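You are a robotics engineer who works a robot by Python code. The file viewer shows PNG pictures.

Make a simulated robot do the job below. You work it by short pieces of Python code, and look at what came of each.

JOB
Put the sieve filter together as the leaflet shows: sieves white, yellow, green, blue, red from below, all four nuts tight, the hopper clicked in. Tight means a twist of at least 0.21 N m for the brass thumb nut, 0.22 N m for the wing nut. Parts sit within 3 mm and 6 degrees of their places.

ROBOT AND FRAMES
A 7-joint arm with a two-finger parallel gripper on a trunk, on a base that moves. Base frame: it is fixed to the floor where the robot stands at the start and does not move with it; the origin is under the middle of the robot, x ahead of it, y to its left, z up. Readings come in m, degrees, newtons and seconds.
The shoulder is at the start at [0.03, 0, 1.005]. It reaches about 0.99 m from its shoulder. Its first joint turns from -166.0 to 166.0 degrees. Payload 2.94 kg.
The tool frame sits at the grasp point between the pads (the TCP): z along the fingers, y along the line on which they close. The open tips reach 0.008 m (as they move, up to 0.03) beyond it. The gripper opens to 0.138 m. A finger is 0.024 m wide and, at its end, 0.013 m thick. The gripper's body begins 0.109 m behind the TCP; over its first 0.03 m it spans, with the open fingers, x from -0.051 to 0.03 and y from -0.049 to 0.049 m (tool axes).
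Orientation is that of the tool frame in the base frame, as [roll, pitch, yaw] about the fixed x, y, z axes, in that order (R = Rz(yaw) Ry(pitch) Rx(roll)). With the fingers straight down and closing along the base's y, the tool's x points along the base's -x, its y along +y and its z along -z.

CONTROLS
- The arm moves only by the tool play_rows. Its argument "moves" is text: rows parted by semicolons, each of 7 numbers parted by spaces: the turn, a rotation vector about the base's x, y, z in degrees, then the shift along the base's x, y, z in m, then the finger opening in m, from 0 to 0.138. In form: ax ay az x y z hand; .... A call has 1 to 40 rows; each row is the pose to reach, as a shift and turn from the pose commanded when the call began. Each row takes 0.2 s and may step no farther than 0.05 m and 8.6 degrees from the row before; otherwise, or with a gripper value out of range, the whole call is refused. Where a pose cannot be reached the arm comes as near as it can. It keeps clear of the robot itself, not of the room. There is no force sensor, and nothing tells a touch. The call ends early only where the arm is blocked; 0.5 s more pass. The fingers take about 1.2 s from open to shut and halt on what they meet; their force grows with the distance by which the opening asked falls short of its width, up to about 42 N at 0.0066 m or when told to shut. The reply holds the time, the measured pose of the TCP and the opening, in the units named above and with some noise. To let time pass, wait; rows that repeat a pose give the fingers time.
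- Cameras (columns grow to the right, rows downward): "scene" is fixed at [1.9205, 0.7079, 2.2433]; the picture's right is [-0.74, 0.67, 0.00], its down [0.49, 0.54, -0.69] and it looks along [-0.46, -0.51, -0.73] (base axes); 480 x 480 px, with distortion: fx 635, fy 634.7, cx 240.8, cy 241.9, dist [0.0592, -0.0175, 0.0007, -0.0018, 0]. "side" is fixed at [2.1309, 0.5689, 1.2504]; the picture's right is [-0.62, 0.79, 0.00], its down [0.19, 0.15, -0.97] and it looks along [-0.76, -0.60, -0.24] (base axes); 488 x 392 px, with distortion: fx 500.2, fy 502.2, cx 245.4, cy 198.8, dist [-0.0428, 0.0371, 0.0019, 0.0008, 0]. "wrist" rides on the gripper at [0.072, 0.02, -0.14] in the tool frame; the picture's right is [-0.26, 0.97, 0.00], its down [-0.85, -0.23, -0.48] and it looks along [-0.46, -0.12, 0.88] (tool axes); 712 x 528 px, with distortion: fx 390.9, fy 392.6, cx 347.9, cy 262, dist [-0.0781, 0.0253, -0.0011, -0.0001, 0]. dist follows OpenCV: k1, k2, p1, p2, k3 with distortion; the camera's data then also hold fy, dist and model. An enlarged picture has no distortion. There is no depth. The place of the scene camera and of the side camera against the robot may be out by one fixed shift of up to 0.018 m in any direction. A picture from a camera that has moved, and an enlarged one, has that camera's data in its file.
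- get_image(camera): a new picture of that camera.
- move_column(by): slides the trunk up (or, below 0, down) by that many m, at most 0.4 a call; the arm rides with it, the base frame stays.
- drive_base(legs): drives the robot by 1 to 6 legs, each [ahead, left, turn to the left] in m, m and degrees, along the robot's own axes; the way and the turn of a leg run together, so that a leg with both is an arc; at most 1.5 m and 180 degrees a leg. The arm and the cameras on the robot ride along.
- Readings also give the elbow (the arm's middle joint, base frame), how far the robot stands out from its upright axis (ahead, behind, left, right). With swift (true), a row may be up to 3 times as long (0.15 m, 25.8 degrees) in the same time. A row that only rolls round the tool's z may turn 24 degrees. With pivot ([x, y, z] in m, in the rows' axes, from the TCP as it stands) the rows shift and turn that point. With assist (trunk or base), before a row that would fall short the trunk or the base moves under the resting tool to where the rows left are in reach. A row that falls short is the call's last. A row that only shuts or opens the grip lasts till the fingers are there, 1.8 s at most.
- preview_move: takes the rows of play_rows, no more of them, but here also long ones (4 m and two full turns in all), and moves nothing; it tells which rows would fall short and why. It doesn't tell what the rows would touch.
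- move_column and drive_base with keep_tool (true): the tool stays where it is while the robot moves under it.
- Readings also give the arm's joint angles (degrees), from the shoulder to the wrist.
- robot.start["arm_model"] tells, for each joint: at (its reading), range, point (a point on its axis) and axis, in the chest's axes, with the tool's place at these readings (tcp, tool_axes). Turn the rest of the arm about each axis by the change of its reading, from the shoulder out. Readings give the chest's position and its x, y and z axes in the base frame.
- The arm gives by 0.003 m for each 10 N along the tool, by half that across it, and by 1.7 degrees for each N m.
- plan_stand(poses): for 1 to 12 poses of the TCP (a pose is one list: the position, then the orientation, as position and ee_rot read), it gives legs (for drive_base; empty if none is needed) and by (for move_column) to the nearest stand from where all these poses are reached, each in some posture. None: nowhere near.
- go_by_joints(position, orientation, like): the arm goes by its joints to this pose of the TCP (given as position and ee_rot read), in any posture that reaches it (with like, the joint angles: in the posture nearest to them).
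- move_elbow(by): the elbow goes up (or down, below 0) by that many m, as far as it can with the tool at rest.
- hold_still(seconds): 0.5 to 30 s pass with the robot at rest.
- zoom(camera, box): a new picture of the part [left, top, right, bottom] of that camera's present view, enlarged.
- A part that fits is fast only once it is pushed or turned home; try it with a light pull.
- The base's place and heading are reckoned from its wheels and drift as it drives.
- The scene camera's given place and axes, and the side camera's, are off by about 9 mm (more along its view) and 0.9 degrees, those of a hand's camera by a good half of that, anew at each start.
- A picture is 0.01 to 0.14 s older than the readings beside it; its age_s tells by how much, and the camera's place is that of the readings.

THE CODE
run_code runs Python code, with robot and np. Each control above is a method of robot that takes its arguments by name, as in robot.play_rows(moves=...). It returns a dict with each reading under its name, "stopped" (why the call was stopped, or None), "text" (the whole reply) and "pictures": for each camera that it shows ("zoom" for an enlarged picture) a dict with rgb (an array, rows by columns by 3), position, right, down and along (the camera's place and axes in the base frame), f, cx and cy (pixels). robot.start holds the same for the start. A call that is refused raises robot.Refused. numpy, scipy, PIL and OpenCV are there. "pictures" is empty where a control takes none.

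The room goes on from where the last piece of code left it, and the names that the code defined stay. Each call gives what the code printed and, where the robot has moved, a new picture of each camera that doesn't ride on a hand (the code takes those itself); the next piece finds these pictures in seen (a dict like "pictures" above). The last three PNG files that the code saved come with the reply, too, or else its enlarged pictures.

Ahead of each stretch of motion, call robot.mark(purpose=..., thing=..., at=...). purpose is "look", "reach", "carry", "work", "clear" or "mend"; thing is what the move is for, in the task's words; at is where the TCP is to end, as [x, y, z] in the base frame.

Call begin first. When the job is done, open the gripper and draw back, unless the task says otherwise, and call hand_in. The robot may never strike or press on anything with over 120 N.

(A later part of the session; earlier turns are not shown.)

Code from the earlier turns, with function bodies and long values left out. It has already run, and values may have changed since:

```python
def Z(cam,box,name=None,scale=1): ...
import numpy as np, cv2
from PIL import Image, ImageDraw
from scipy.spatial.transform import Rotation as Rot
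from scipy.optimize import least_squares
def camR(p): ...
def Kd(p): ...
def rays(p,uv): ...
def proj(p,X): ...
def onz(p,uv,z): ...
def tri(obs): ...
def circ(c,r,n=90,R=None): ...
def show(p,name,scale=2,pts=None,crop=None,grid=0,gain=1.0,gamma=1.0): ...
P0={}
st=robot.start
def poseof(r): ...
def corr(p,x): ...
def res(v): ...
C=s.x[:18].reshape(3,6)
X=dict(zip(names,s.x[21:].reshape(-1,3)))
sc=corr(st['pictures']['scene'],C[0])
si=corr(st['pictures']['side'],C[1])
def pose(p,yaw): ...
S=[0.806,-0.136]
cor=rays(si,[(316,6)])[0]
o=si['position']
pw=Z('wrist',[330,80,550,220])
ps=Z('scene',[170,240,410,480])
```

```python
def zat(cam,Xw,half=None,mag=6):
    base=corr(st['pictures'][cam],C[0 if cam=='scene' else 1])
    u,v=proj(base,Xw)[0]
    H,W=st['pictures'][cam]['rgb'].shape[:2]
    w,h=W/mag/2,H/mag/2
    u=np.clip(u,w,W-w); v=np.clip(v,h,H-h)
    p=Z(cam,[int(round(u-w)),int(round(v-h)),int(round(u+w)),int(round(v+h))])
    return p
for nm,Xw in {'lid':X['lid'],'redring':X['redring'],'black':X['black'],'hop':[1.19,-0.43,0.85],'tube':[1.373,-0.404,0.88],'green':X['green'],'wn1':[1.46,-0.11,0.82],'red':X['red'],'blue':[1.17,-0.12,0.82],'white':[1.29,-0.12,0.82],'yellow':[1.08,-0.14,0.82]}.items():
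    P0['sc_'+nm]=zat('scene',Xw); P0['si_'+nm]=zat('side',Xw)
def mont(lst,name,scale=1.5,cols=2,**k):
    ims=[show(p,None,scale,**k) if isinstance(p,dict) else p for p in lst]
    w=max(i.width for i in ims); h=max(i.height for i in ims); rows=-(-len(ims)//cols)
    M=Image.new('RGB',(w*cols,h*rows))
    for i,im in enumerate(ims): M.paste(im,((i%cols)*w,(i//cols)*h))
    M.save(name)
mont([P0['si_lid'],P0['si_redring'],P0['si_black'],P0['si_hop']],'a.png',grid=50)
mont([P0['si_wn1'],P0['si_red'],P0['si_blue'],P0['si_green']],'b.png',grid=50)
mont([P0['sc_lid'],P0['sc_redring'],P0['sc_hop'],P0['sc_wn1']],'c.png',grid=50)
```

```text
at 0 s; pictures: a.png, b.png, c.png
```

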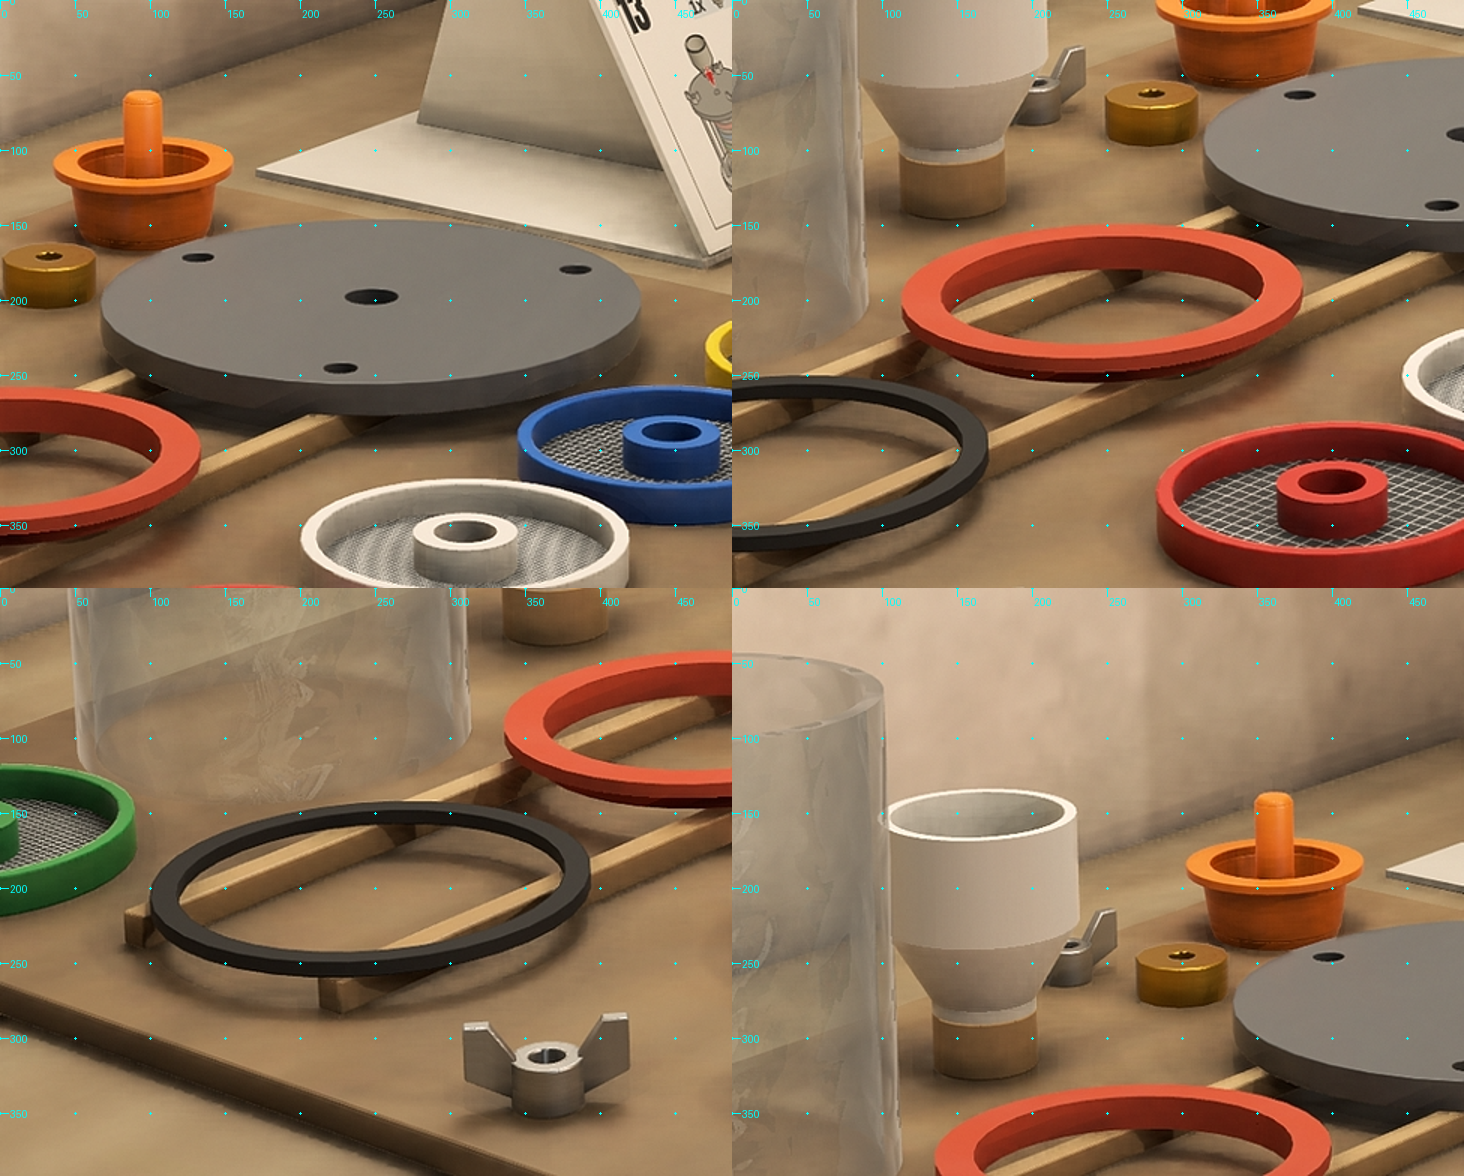

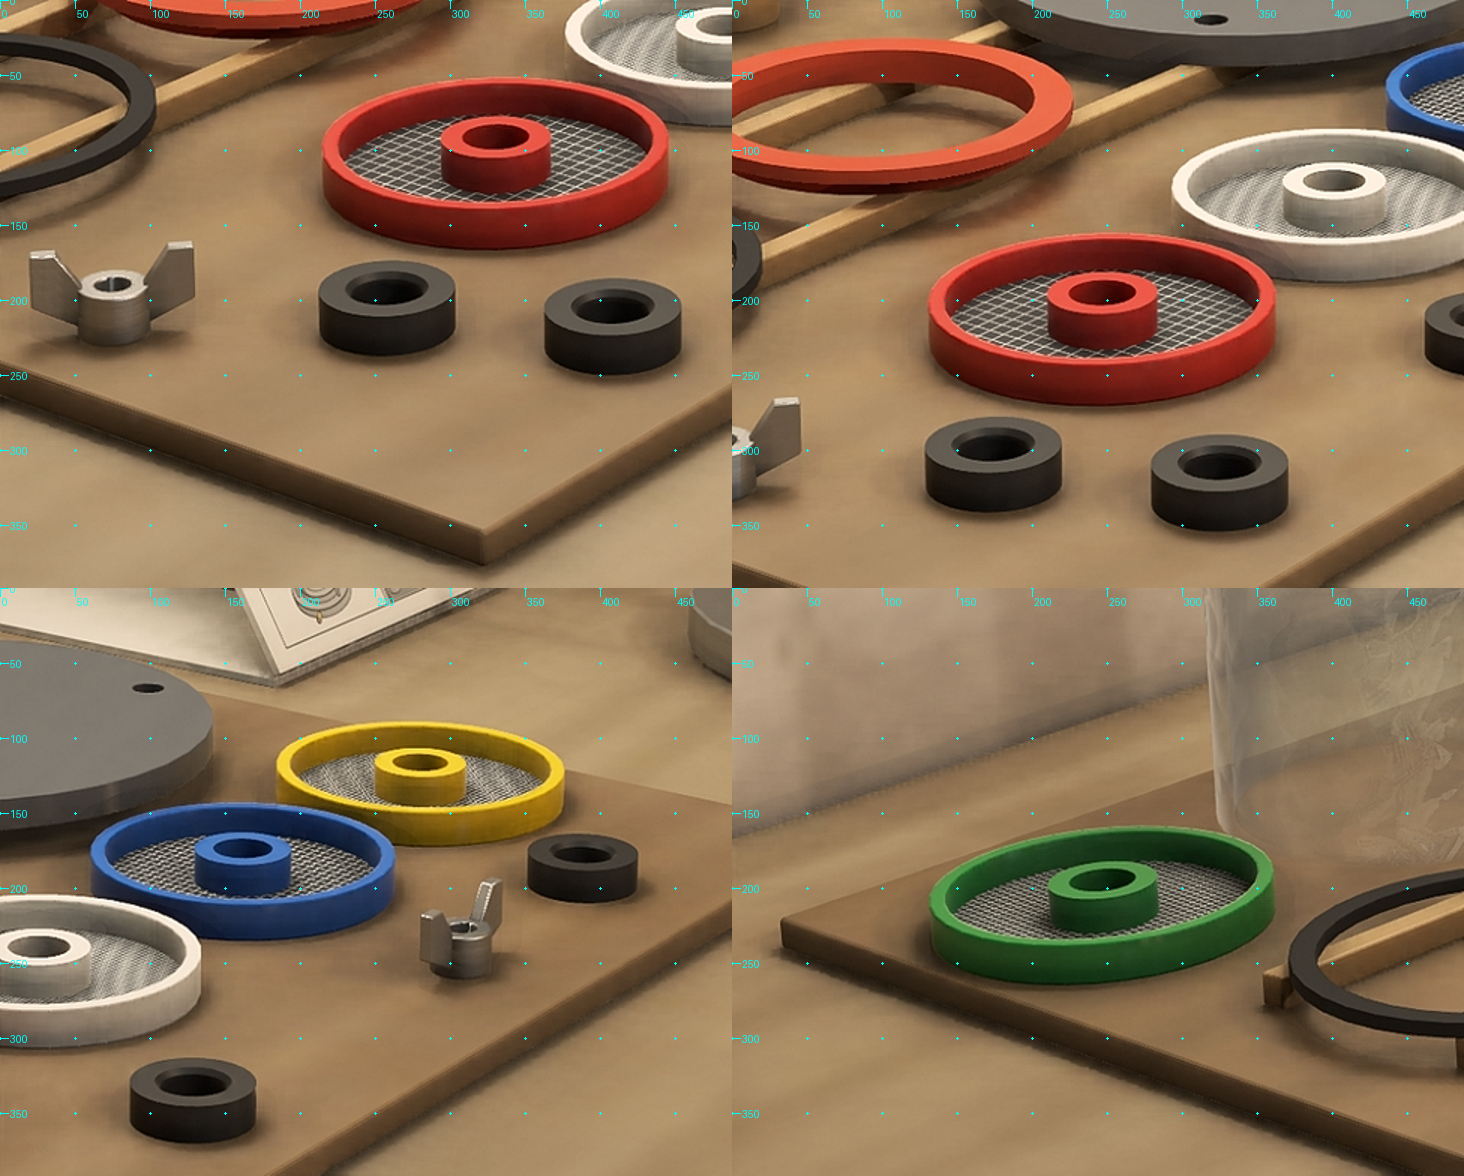

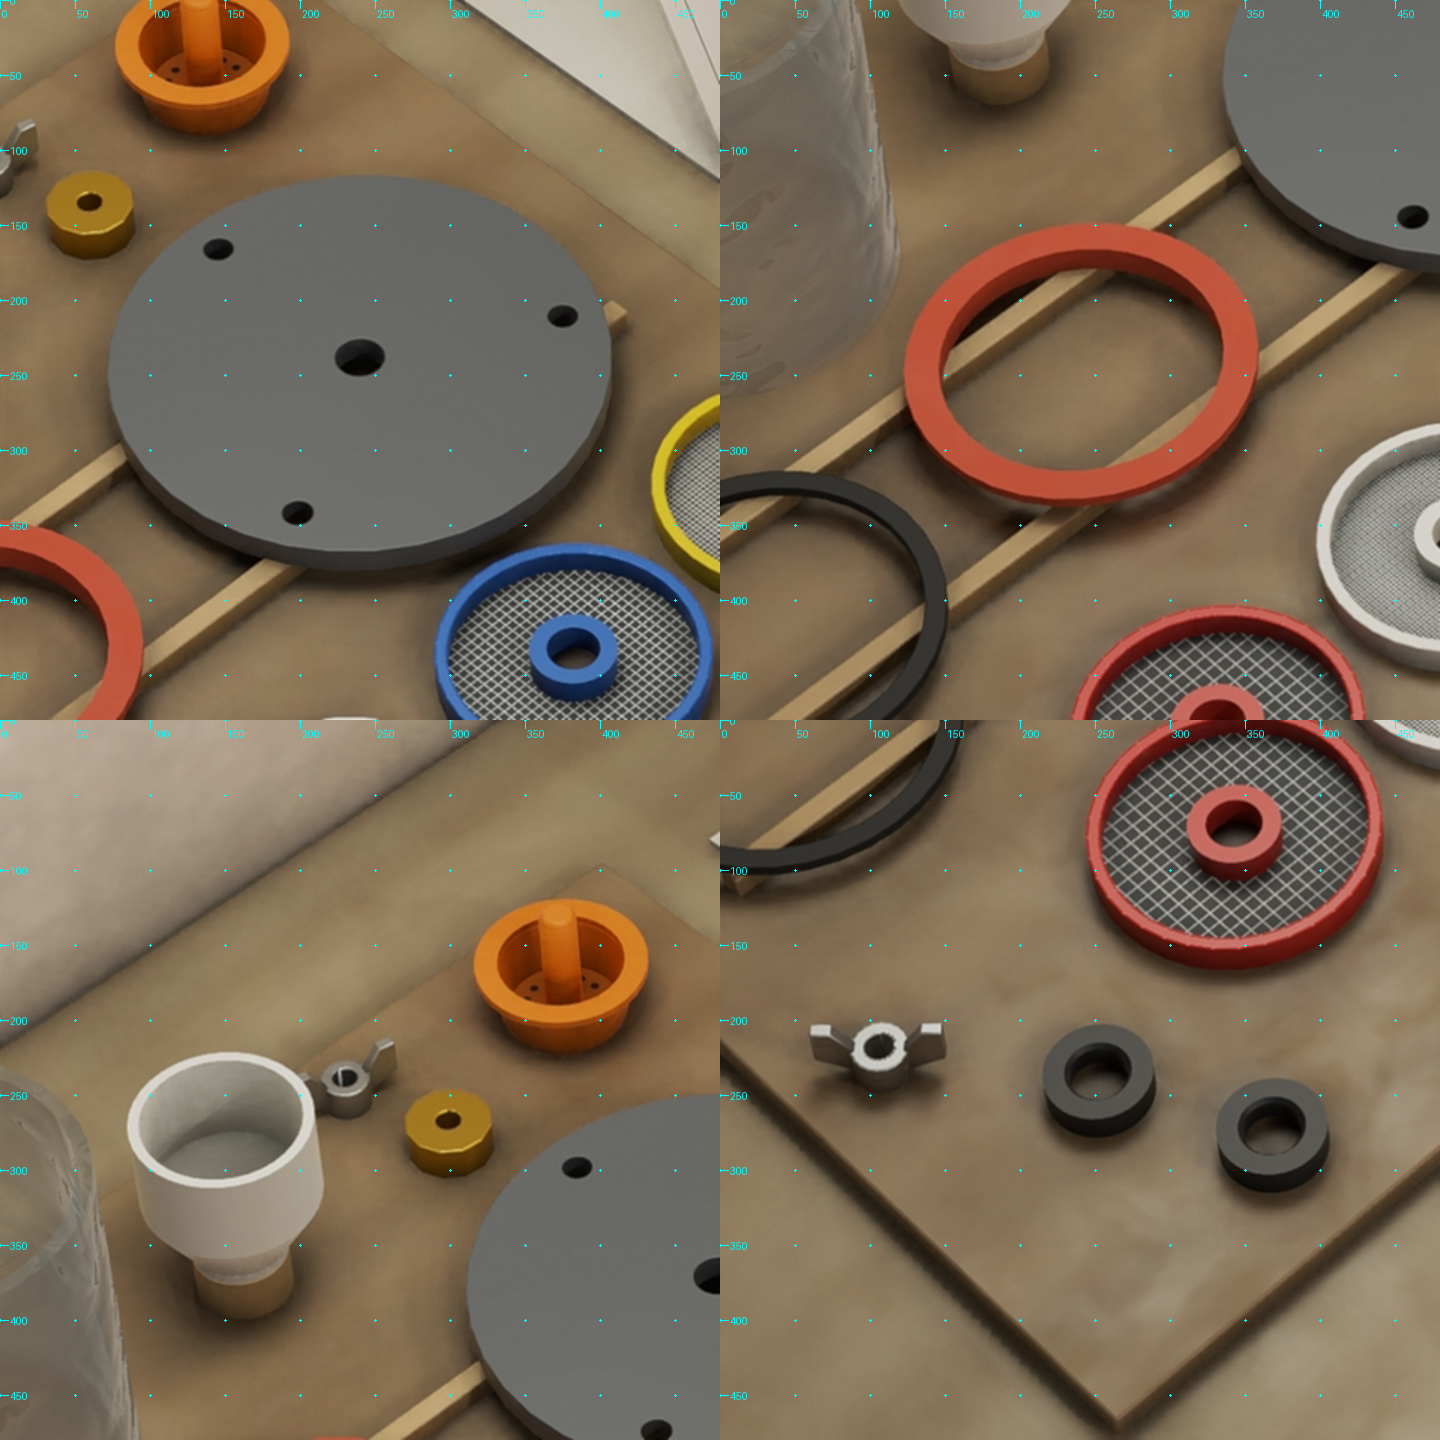

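```python
src=r'''
from scipy.ndimage import map_coordinates, gaussian_filter
def _img(p,sig):
    key='_f%.1f'%sig
    if key not in p: p[key]=gaussian_filter(np.sqrt(p['rgb'].astype(np.float32)/255.)*255,(sig,sig,0))
    return p[key]
def find_edges(p,uv,n,w,sig=1.0,thr=2.0,mask=None,feat=None,pol=0):
    im=_img(p,sig); H,W=im.shape[:2]
    s=np.arange(-w-1,w+1.01,0.5)
    U=uv[:,None,:]+n[:,None,:]*s[None,:,None]
    ok=(U[...,0].min(1)>1)&(U[...,0].max(1)<W-2)&(U[...,1].min(1)>1)&(U[...,1].max(1)<H-2)
    V=np.stack([map_coordinates(im[...,c],[U[...,1],U[...,0]],order=1,mode='nearest') for c in range(3)],-1)
    D=V[:,2:]-V[:,:-2]
    if feat is None: g=np.linalg.norm(D,axis=-1)
    else:
        g=D@np.array(feat,float); g=np.abs(g) if pol==0 else g*pol
    ss=s[1:-1]
    i=np.argmax((g*np.exp(-0.5*(ss/(1.2*w))**2))[:,1:-1],1)+1; ar=np.arange(len(uv))
    a,b,c=g[ar,i-1],g[ar,i],g[ar,i+1]
    ok&=(b>thr)&(b>=a-0.3)&(b>=c-0.3)
    den=a-2*b+c; off=np.where(den<-1e-6,0.5*(a-c)/np.minimum(den,-1e-6),0)
    d=ss[i]+0.5*np.clip(off,-1,1)
    E=uv+n*d[:,None]
    if mask is not None: ok&=mask(E)
    return E,ok
def arcpts(c,r,a0=0,a1=360,n=72,R=None):
    a=np.radians(np.linspace(a0,a1,n,endpoint=(a1-a0)<360))
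    P=np.c_[r*np.cos(a),r*np.sin(a),0*a]; T=np.c_[-np.sin(a),np.cos(a),0*a]
    if R is not None: P=P@R.T; T=T@R.T
    return P+np.array(c),T
def fitmodel(model,x0,ws=(8,4,2.5,2),prior=None,sig=1.0,thr=2.0,fs=0.6):
    """model(x)-> list of (pic,P,T[,opts]); edge fit"""
    x=np.array(x0,float)
    for w in ws:
        data=[]
        for it in model(x):
            p,P,T=it[:3]; o=it[3] if len(it)>3 else {}
            uv=proj(p,P); t=proj(p,P+T*1e-4)-uv; t/=np.linalg.norm(t,axis=1,keepdims=True)+1e-12
            n=np.c_[t[:,1],-t[:,0]]
            E,ok=find_edges(p,uv,n,w*o.get('ws',1),sig,thr,o.get('mask'),o.get('feat'),o.get('pol',0)); data.append((E,n,ok,o.get('wt',1)))
        def res(x):
            r=[wt*((proj(it[0],it[1])-E)*n).sum(1)[ok] for it,(E,n,ok,wt) in zip(model(x),data)]
            if prior is not None: r.append(np.array(prior(x),float))
            return np.concatenate(r)
        s=least_squares(res,x,loss='cauchy',f_scale=max(fs,w/4),x_scale='jac',diff_step=None); x=s.x
    r=res(x)
    return x,dict(n=len(r),med=float(np.median(np.abs(r))),inl=float((np.abs(r)<1).mean()),E=[E[ok] for E,n,ok,wt in data])
'''
open('lib1.py','w').write(src); exec(src)
def fx(p): return corr(p,C[0] if p['position'][2]>2 else C[1])
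def sz(p,Xw,px):
    p=fx(p); d=(np.array(Xw)-p['position'])@p['along']; return px*d/p['f']
def hz(p,Xw,px):
    p=fx(p); a=proj(p,[Xw,np.array(Xw)+[0,0,0.001]]); return px/abs(a[1,1]-a[0,1])*0.001
# circle fits using both fixed cameras
def fitc(pics,c0,r0,ws=(6,3,2,2),**o):
    pics=[fx(p) for p in pics]
    m=lambda x:[(p,*arcpts(x[:3],x[3]),o) for p in pics]
    return fitmodel(m,np.r_[c0,r0],ws)
for nm,key,c0,r0 in [('lid','lid',X['lid'],0.0835),('lidhole','lid',X['lid'],0.008),('redring in','redring',X['redring'],0.045),('redring out','redring',X['redring'],0.056),('black in','black',X['black'],0.049),('black out','black',X['black'],0.056),('red hole','red',X['red'],0.008),('red hub','red',X['red'],0.014),('red rim in','red',X['red'],0.041),('hop out','hop',X['hop'],0.029),('hop in','hop',X['hop'],0.026)]:
    x,i=fitc([P0['sc_'+key],P0['si_'+key]],c0,r0); print(nm,x,i['n'],round(i['med'],2),round(i['inl'],2))
k=1/1.5
print('lid thick',hz(P0['si_lid'],X['lid']+[.06,.05,0],32*k),'holes',sz(P0['sc_lid'],X['lid'],30*k),sz(P0['sc_lid'],X['lid'],51*k))
print('sieve D',sz(P0['si_wn1'],X['red'],346*k),'h',hz(P0['si_wn1'],X['red']+[.03,.03,0],42*k))
print('spacer D',sz(P0['si_wn1'],X['sp1'],137*k),'h',hz(P0['si_wn1'],X['sp1']+[.01,.01,0],42*k),'hole',sz(P0['si_wn1'],X['sp1'],70*k))
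print('wn span',sz(P0['si_wn1'],X['wn1'],165*k),'hub',sz(P0['si_wn1'],X['wn1'],73*k),'h',hz(P0['si_wn1'],X['wn1'],45*k),'tot',hz(P0['si_wn1'],X['wn1'],84*k),'hole',sz(P0['si_wn1'],X['wn1'],37*k))
print('thumb D',sz(P0['si_hop'],X['thumb'],92*k),'h',hz(P0['si_hop'],X['thumb'],34*k))
print('rail h',hz(P0['si_black'],[1.5,-0.24,0.81],29*k),'black h',hz(P0['si_black'],X['black'],13*k),'board',hz(P0['si_wn1'],X['c1'],33*k))
print('tube D',sz(P0['si_black'],[1.373,-.404,.81],394*k))
M=np.array([.806,-.136,.9]); ss=P0['si_stand']
print('post D',sz(ss,M,21),'tipD',sz(ss,M,11.5),'rodD',sz(ss,M+[.06,.04,0],13),'thread',hz(ss,M,27),'collarOD',sz(ss,M,192),'h',hz(ss,M,19.5),'boss',sz(ss,M,44),hz(ss,M,22),'disc',sz(ss,M,269),hz(ss,M,23))
```

```text
lid [ 1.1458 -0.2986  0.8269  0.0833] 130 0.31 0.94
lidhole [ 1.1457 -0.2987  0.8269  0.008 ] 129 0.22 0.98
redring in [ 1.3184 -0.2857  0.8272  0.0446] 136 0.21 0.96
redring out [ 1.3184 -0.2858  0.8272  0.0556] 135 0.18 0.96
black in [ 1.4481 -0.2753  0.8211  0.0487] 123 0.35 0.89
black out [ 1.4479 -0.2752  0.8211  0.0554] 128 0.36 0.93
red hole [ 1.3707 -0.1518  0.8203  0.0084] 125 0.25 0.94
red hub [ 1.3706 -0.1518  0.8203  0.0142] 125 0.24 0.93
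red rim in [ 1.3705 -0.1515  0.8193  0.0401] 118 0.3 0.9
hop out [ 1.2549 -0.4154  0.8886  0.0303] 128 0.16 0.9
hop in [ 1.2548 -0.4157  0.8884  0.0265] 131 0.13 0.96
lid thick 0.00980509439663455 holes 0.009912141998999525 0.016850641398299192
sieve D 0.08833572787799952 h 0.011080498072547724
spacer D 0.032246697128099605 h 0.010524220754737587 hole 0.0164764145909998
wn span 0.03873764059389974 hub 0.01713847129305867 h 0.011379435173362646 tot 0.02124161232361027 hole 0.00868662243620782
thumb D 0.029975187832778936 h 0.011571505358349053
rail h 0.007576502631721555 black h 0.003551008052397551 board 0.0077321065916466395
tube D 0.11290737306404042
post D 0.013286119686224854 tipD 0.007275732209123134 rodD 0.007851578362239865 thread 0.017540963865788177 collarOD 0.1214730942740558 h 0.012668473903069239 boss 0.02783758410447112 0.014292637223975552 disc 0.17018886645688028 0.014942302552338076
at 0 s; pictures: none, as the robot has not moved
```

```python
robot.mark(purpose='reach',thing='black seal',at=[1.116,-0.084,1.21])
r=robot.move_column(by=0.14); print(r['stopped'])
r=robot.drive_base(legs=[[0.30,0.335,0],[0.958,0.025,0],[0,0,-86]]); print(r['text'])
W=[]
def snap(box=None):
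    r=robot.get_image(camera='wrist') if box is None else robot.zoom(camera='wrist',box=[int(round(b)) for b in box])
    p=r['pictures']['wrist' if box is None else 'zoom']; return p
w1=snap(); show(w1,'a.png',2,grid=50)
print({k:v for k,v in w1.items() if k!='rgb'})
print(robot.get_image(camera='wrist').keys())
```

```text
None
t: 15.9
position: [1.5121, 0.1845, 1.2078]
ee_rot: [-180.0, -0.2, 179.9]
finger_gap: 0.1381
joint angles: [10.6, 8.5, -14.3, 89.8, 2.1, 81.9, -25.0]
elbow: [1.1935, 0.3315, 1.4953]
trunk travel left (down, up): [-0.365, 0.089]
robot x, y, heading: [1.0814, 0.3541, -0.0]
stands out: [0.483, 0.283, 0.283, 0.283]
chest position: [1.0792, 0.3559, 1.1441]
chest axes: [[1.0, -0.0005, -0.0003], [0.0005, 1.0, 0.0], [0.0003, 0.0, 1.0]]
stopped in leg 2: the robot was blocked; the commanded pose is now the measured one
{'position': array([1.4399, 0.2034, 1.3486]), 'right': array([ 0.2619,  0.965 , -0.0002]), 'down': array([ 0.8488, -0.2303,  0.4759]), 'along': array([ 0.4593, -0.1248, -0.8795]), 'f': 390.9, 'cx': 347.9, 'cy': 262.0, 'fy': 392.6, 'dist': array([-0.0781,  0.0253, -0.0011, -0.0001,  0.    ]), 'model': 'radial', 'age_s': 0.03}
dict_keys(['stopped', 'text', 'taken', 'pictures'])
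at 16 s; pictures: scene, side, a.png
```

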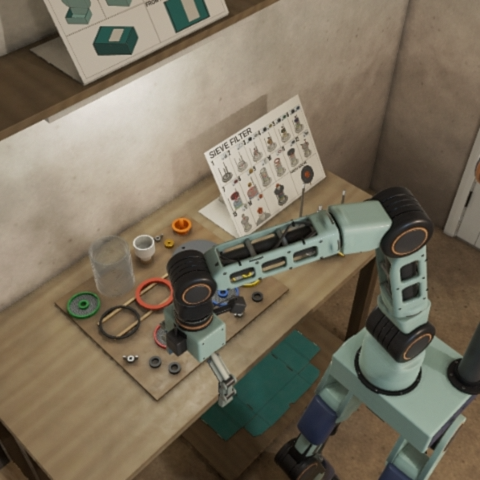

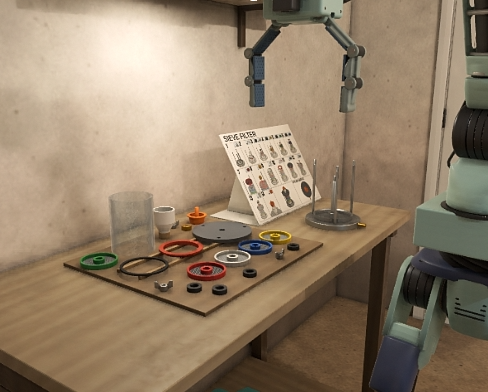

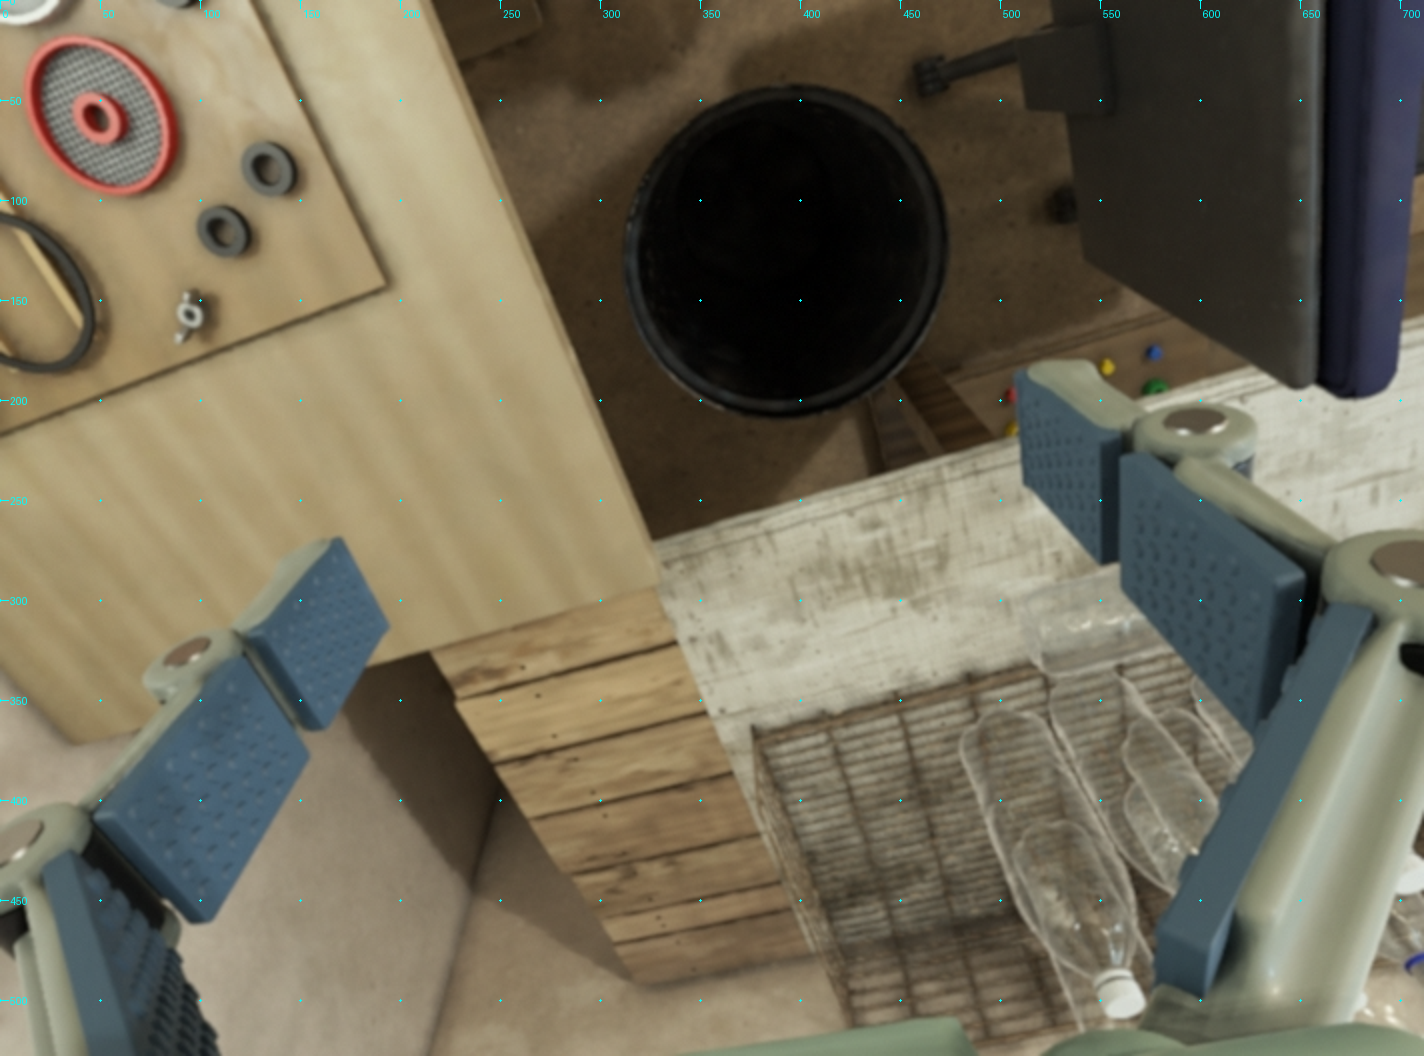

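```python
def wcorr(p,x):
    # x: shift in camera axes, rotvec in camera axes
    q=dict(p); Rc=camR(p); R=Rc@Rot.from_rotvec(x[3:6]).as_matrix()
    q['position']=np.array(p['position'])+Rc@x[:3]; q['right'],q['down'],q['along']=R.T
    return q
Rc0=camR(P0['wr']); CW=np.r_[Rc0.T@C[2,:3],Rc0.T@C[2,3:]]
w=wcorr(w1,CW)
print('red',onz(w,[(49,58)],0.820),X['red'],'sp1',onz(w,[(111,115)],0.820),X['sp1'],'c1',onz(w,[(193,142)],0.809),X['c1'])
print('table edge',onz(w,[(217,0),(329,290)],0.801))
print('caster',onz(w,[(465,38),(532,103)],0.03),'leg',onz(w,[(508,26)],0.1))
for z in (0.25,0.3,0.35): print('bin',z,onz(w,[(390,43),(313,125),(473,120),(390,208)],z))
for z in (0.45,0.6,0.8): print('chair',z,onz(w,[(510,18),(513,55),(541,128),(525,0),(645,193),(660,0)],z))
print('leg/shelf corner',onz(w,[(272,17),(230,32)],0.2),onz(w,[(272,17),(230,32)],0.0))
p=snap([200,0,600,230]); show(p,'a.png',2,gamma=0.5,grid=50)
p=Z('scene',[240,300,480,480]); show(p,'b.png',2,gamma=0.6,grid=50)
for tg in [[1.487,-0.394,0.83],[1.448,-0.276,0.83],[1.373,-0.404,0.95],[1.19,-0.455,0.83],[1.096,-0.442,0.86],[1.495,-0.16,0.83],[1.8,0.2,0.9],[1.85,0.0,0.9]]:
    r=robot.plan_stand(poses=[pose(tg,120)]); print(tg,r['legs'],r['by'])
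```

```text
red [[ 1.3469 -0.1507  0.82  ]] [ 1.3702 -0.1525  0.8199] sp1 [[ 1.429  -0.1096  0.82  ]] [ 1.4533 -0.1104  0.82  ] c1 [[ 1.4918 -0.024   0.809 ]] [ 1.5132 -0.0247  0.8061]
table edge [[1.3467 0.0709 0.801 ]
 [1.7708 0.0868 0.801 ]]
caster [[1.4936 0.5526 0.03  ]
 [1.7292 0.7386 0.03  ]] leg [[1.4899 0.6564 0.1   ]]
bin 0.25 [[1.45   0.3116 0.25  ]
 [1.5901 0.0686 0.25  ]
 [1.6863 0.4895 0.25  ]
 [1.8757 0.2192 0.25  ]]
bin 0.3 [[1.4497 0.3069 0.3   ]
 [1.5834 0.075  0.3   ]
 [1.6752 0.4766 0.3   ]
 [1.8559 0.2187 0.3   ]]
bin 0.35 [[1.4493 0.3021 0.35  ]
 [1.5766 0.0813 0.35  ]
 [1.664  0.4637 0.35  ]
 [1.836  0.2182 0.35  ]]
chair 0.45 [[1.4631 0.5353 0.45  ]
 [1.5321 0.5355 0.45  ]
 [1.6959 0.5859 0.45  ]
 [1.4389 0.5671 0.45  ]
 [1.9159 0.837  0.45  ]
 [1.503  0.8317 0.45  ]]
chair 0.6 [[1.4595 0.4803 0.6   ]
 [1.5169 0.4804 0.6   ]
 [1.6532 0.5224 0.6   ]
 [1.4394 0.5067 0.6   ]
 [1.8363 0.7313 0.6   ]
 [1.4927 0.7269 0.6   ]]
chair 0.8 [[1.4548 0.4069 0.8   ]
 [1.4967 0.407  0.8   ]
 [1.5963 0.4377 0.8   ]
 [1.4401 0.4262 0.8   ]
 [1.7301 0.5903 0.8   ]
 [1.479  0.5871 0.8   ]]
leg/shelf corner [[ 1.3144  0.04    0.2   ]
 [ 1.3168 -0.0763  0.2   ]] [[ 1.2921  0.0106  0.    ]
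 [ 1.2949 -0.126   0.    ]]
[1.487, -0.394, 0.83] None None
[1.448, -0.276, 0.83] None None
[1.373, -0.404, 0.95] None None
[1.19, -0.455, 0.83] None None
[1.096, -0.442, 0.86] None None
[1.495, -0.16, 0.83] [] 0.0
[1.8, 0.2, 0.9] None None
[1.85, 0.0, 0.9] None None
at 16 s; pictures: scene, side, a.png, b.png
```

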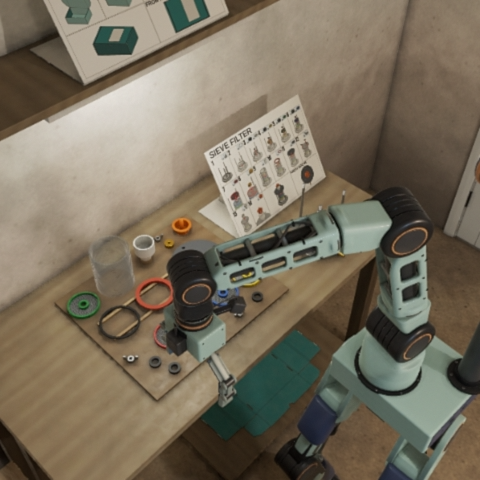

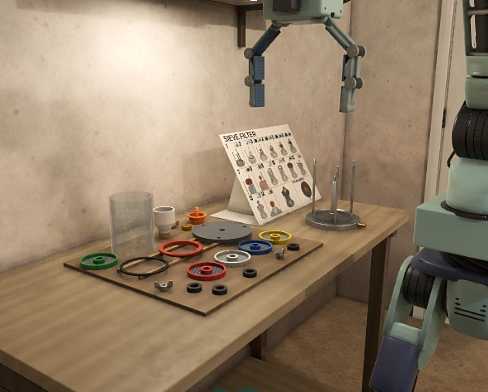

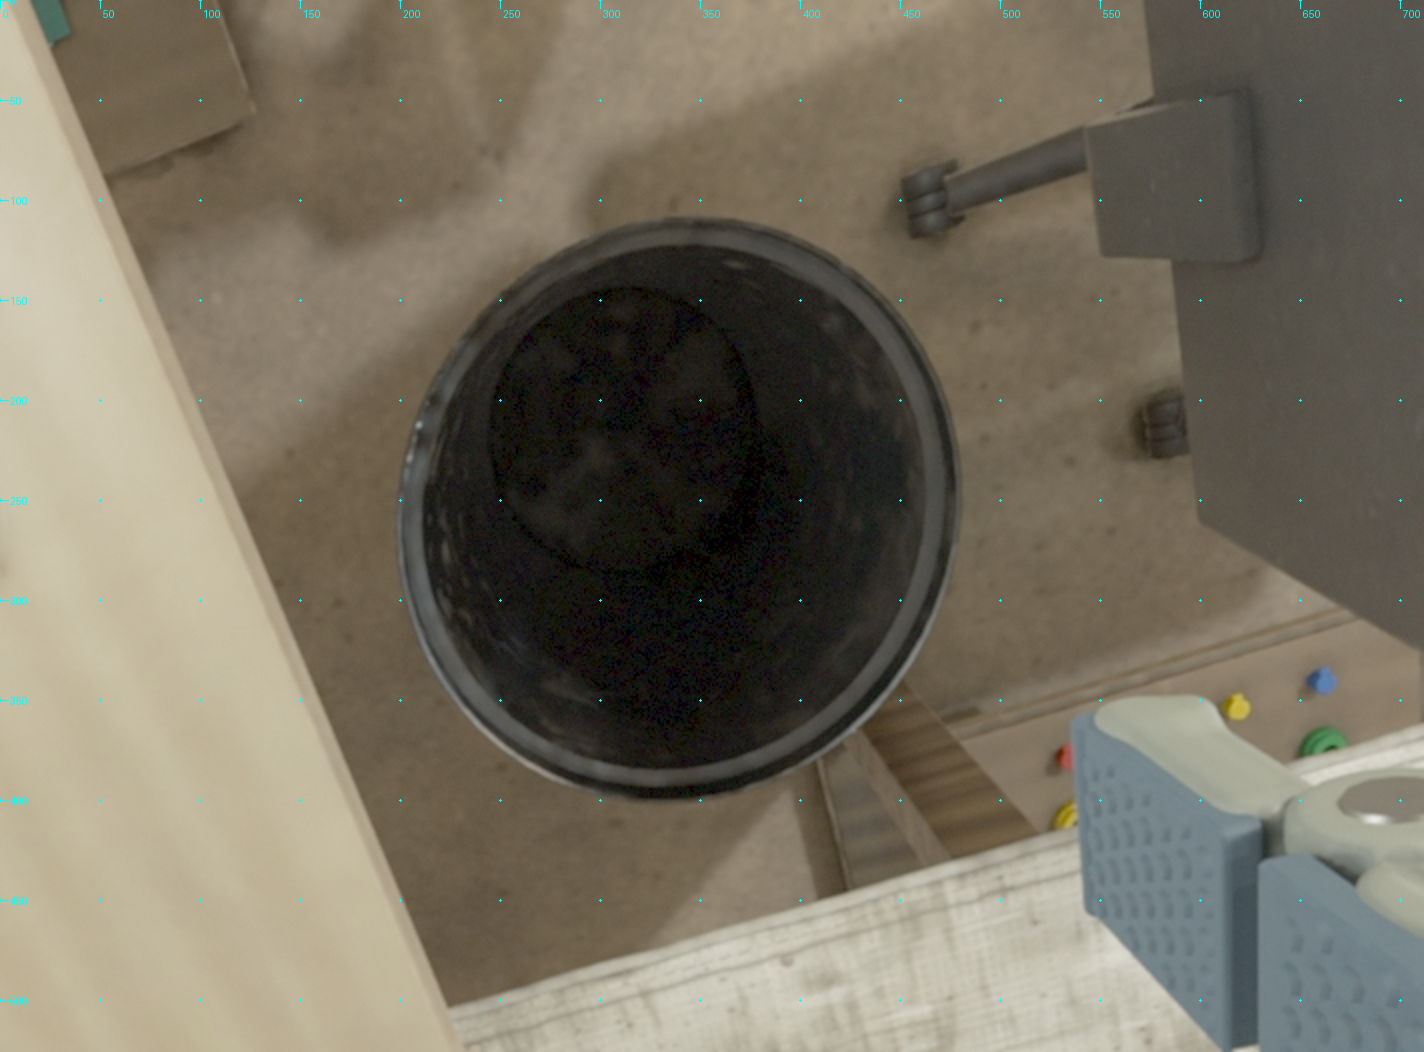

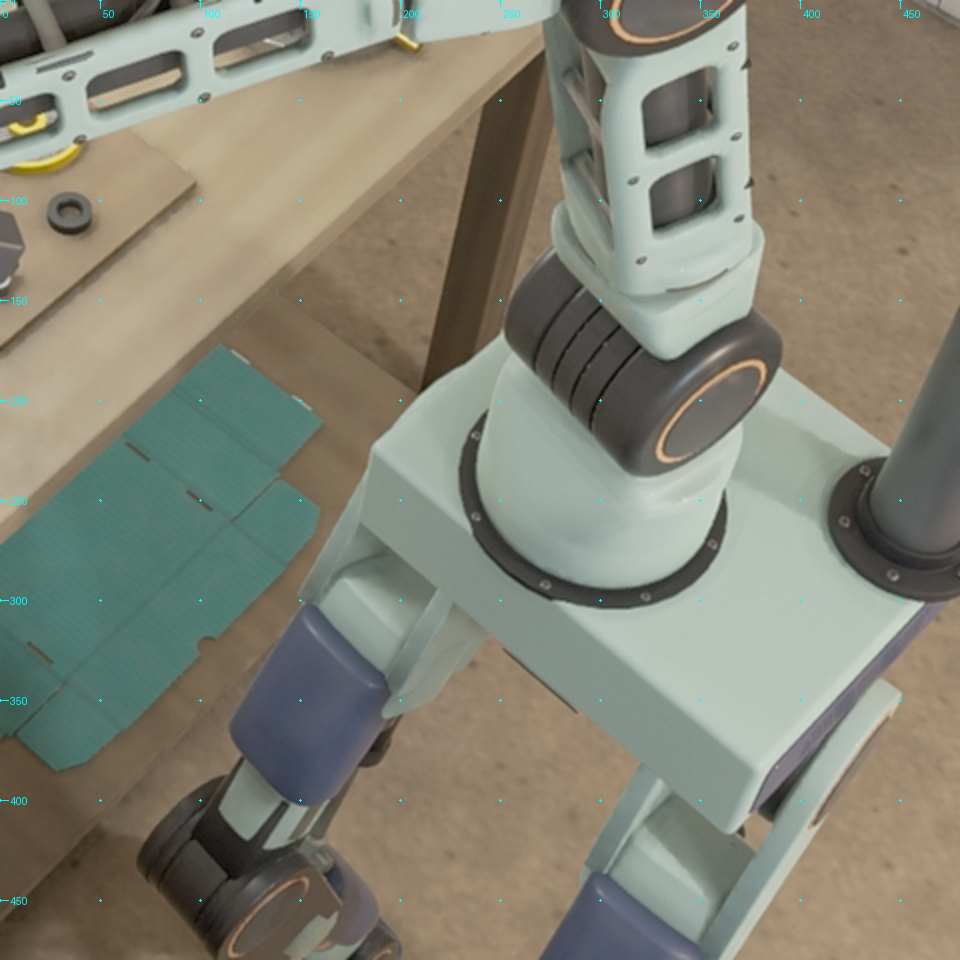

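```python
W.append(('w1',w1))
robot.mark(purpose='reach',thing='black seal',at=[1.04,-0.14,1.21])
r=robot.drive_base(legs=[[0.012,-0.034,0],[0,0,-75]]); print(r['text'])
w2=snap(); show(w2,'a.png',2,grid=50)
```

```text
t: 20.0
position: [1.0426, -0.1399, 1.2086]
ee_rot: [180.0, 0.0, 105.7]
finger_gap: 0.1381
joint angles: [10.6, 8.5, -14.3, 89.9, 2.2, 81.9, -25.0]
elbow: [1.0971, 0.209, 1.4956]
trunk travel left (down, up): [-0.365, 0.089]
robot x, y, heading: [1.0899, 0.322, -74.2]
stands out: [0.483, 0.283, 0.283, 0.283]
chest position: [1.0915, 0.3217, 1.1447]
chest axes: [[0.2701, -0.9628, 0.0], [0.9628, 0.2701, 0.0001], [-0.0001, 0.0, 1.0]]
at 20 s; pictures: scene, side, a.png
```

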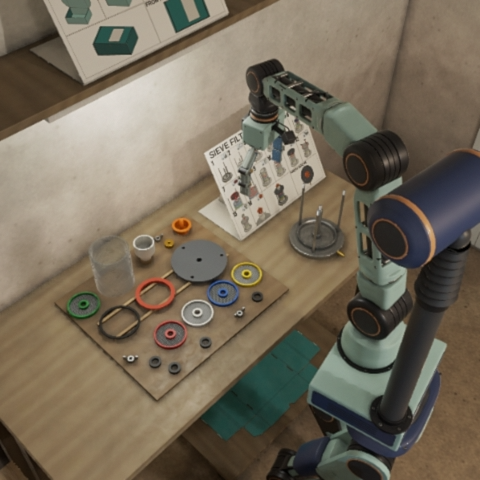

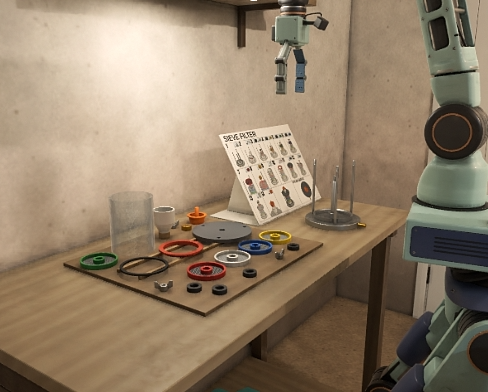

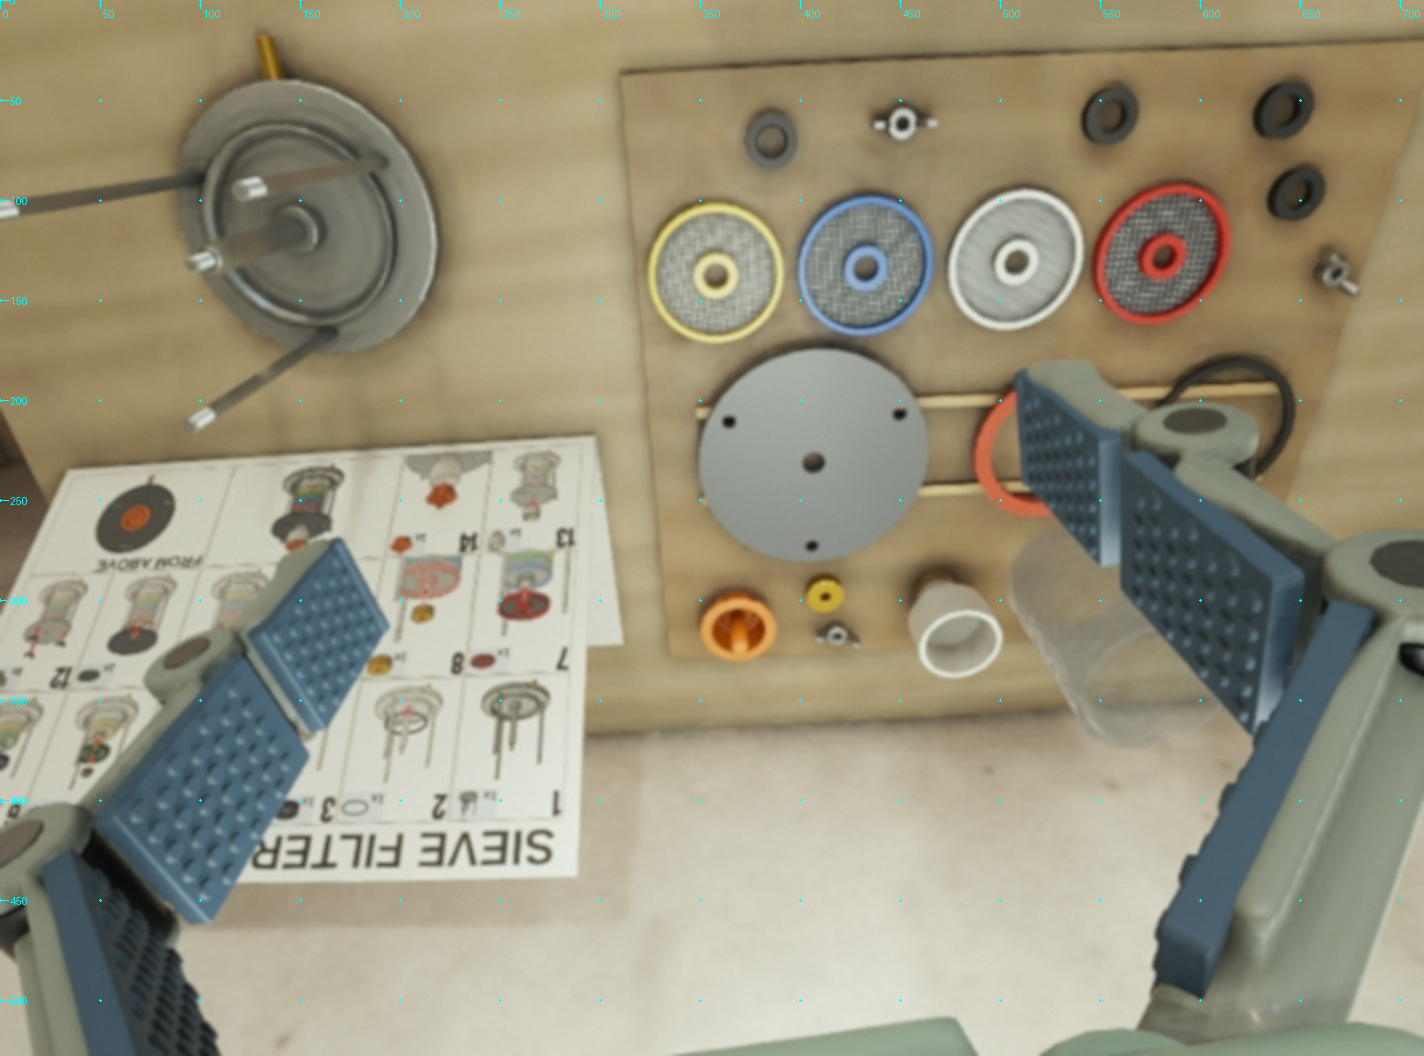

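```python
L=[robot.get_image(camera='wrist')['pictures']['wrist'] for i in range(12)]
Ps=np.array([p['position'] for p in L]); Rs=Rot.from_matrix([camR(p) for p in L])
print(Ps.std(0),np.degrees((Rs*Rs.mean().inv()).as_rotvec().std(0)))
print(Ps[:4], [np.abs(L[0]['rgb'].astype(int)-p['rgb']).mean() for p in L[:3]])
pv=robot.preview_move(moves='0 0 0 0 0 0 0.138'); print(pv)
```

```text
[0. 0. 0.] [0. 0. 0.]
[[ 1.0413 -0.0664  1.3486]
 [ 1.0413 -0.0664  1.3486]
 [ 1.0413 -0.0664  1.3486]
 [ 1.0413 -0.0664  1.3486]] [np.float64(0.0), np.float64(5.374115984281012), np.float64(4.2101802789127225)]
{'stopped': None, 'text': 'every row is in reach', 'every row is in reach': '', 'pictures': {}}
at 20 s; pictures: scene, side
```

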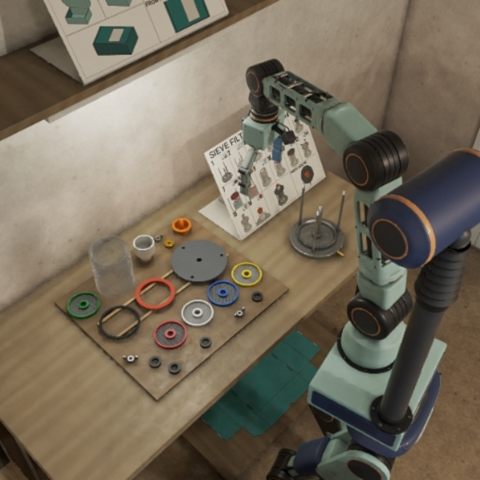

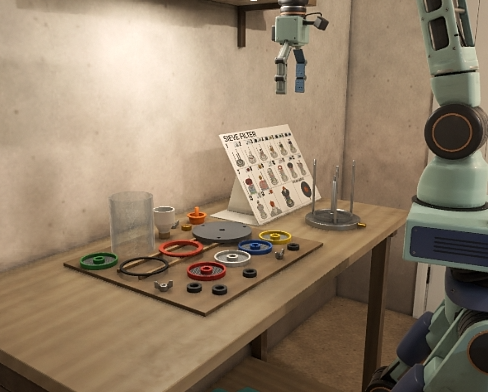

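```python
V2=[snap([0,0,240,178]),snap([0,100,180,234]),snap([300,20,540,198]),snap([490,10,712,175]),snap([320,170,540,345])]
mont([V2[0],V2[1],V2[2],V2[4]],'a.png',1,grid=50)
# rough shift of the odometry frame
w=wcorr(w2,CW)
pp={'yellow':(357.5,137),'blue':(432.5,133.5),'white':(508,130.5),'red':(582,128),'lid':(406.5,230.5),'thumb':(412.5,298),'sp3':(556,57),'sp2':(644,54),'sp1':(649,96),'sp4':(385.5,70),'Mtop':(97,132),'Atop':(95,212),'Ctop':(120,95),'hop':(480,321)}
A=np.array([X[k] for k in pp]); B=np.array([onz(w,[pp[k]],X[k][2])[0] for k in pp])
for k,a,b in zip(pp,A,B): print(k,b,b-a)
```

```text
yellow [ 1.0604 -0.1685  0.8199] [-0.0128  0.0006  0.    ]
blue [ 1.1583 -0.1624  0.82  ] [-0.0133  0.0008  0.    ]
white [ 1.2578 -0.1561  0.82  ] [-0.0131  0.0025  0.    ]
red [ 1.3573 -0.1498  0.8199] [-0.0129  0.0027  0.    ]
lid [ 1.1338 -0.2972  0.8281] [-0.0129  0.0013  0.    ]
thumb [ 1.1546 -0.4179  0.8215] [-0.0108  0.0005  0.    ]
sp3 [ 1.3011 -0.0672  0.8198] [-0.0163  0.0018  0.    ]
sp2 [ 1.4112 -0.0597  0.8201] [-0.0164  0.0025  0.    ]
sp1 [ 1.4355 -0.1072  0.82  ] [-0.0178  0.0031  0.    ]
sp4 [ 1.0931 -0.0879  0.8171] [-0.0127  0.0017  0.    ]
Mtop [ 0.7954 -0.1386  0.948 ] [-0.0111 -0.0026  0.    ]
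Atop [ 0.7984 -0.2072  0.9909] [-0.0112 -0.0019  0.    ]
Ctop [ 0.8518 -0.1002  0.9912] [-0.0137 -0.0032  0.    ]
hop [ 1.2437 -0.4121  0.8891] [-0.0109  0.0022  0.    ]
at 20 s; pictures: a.png
```

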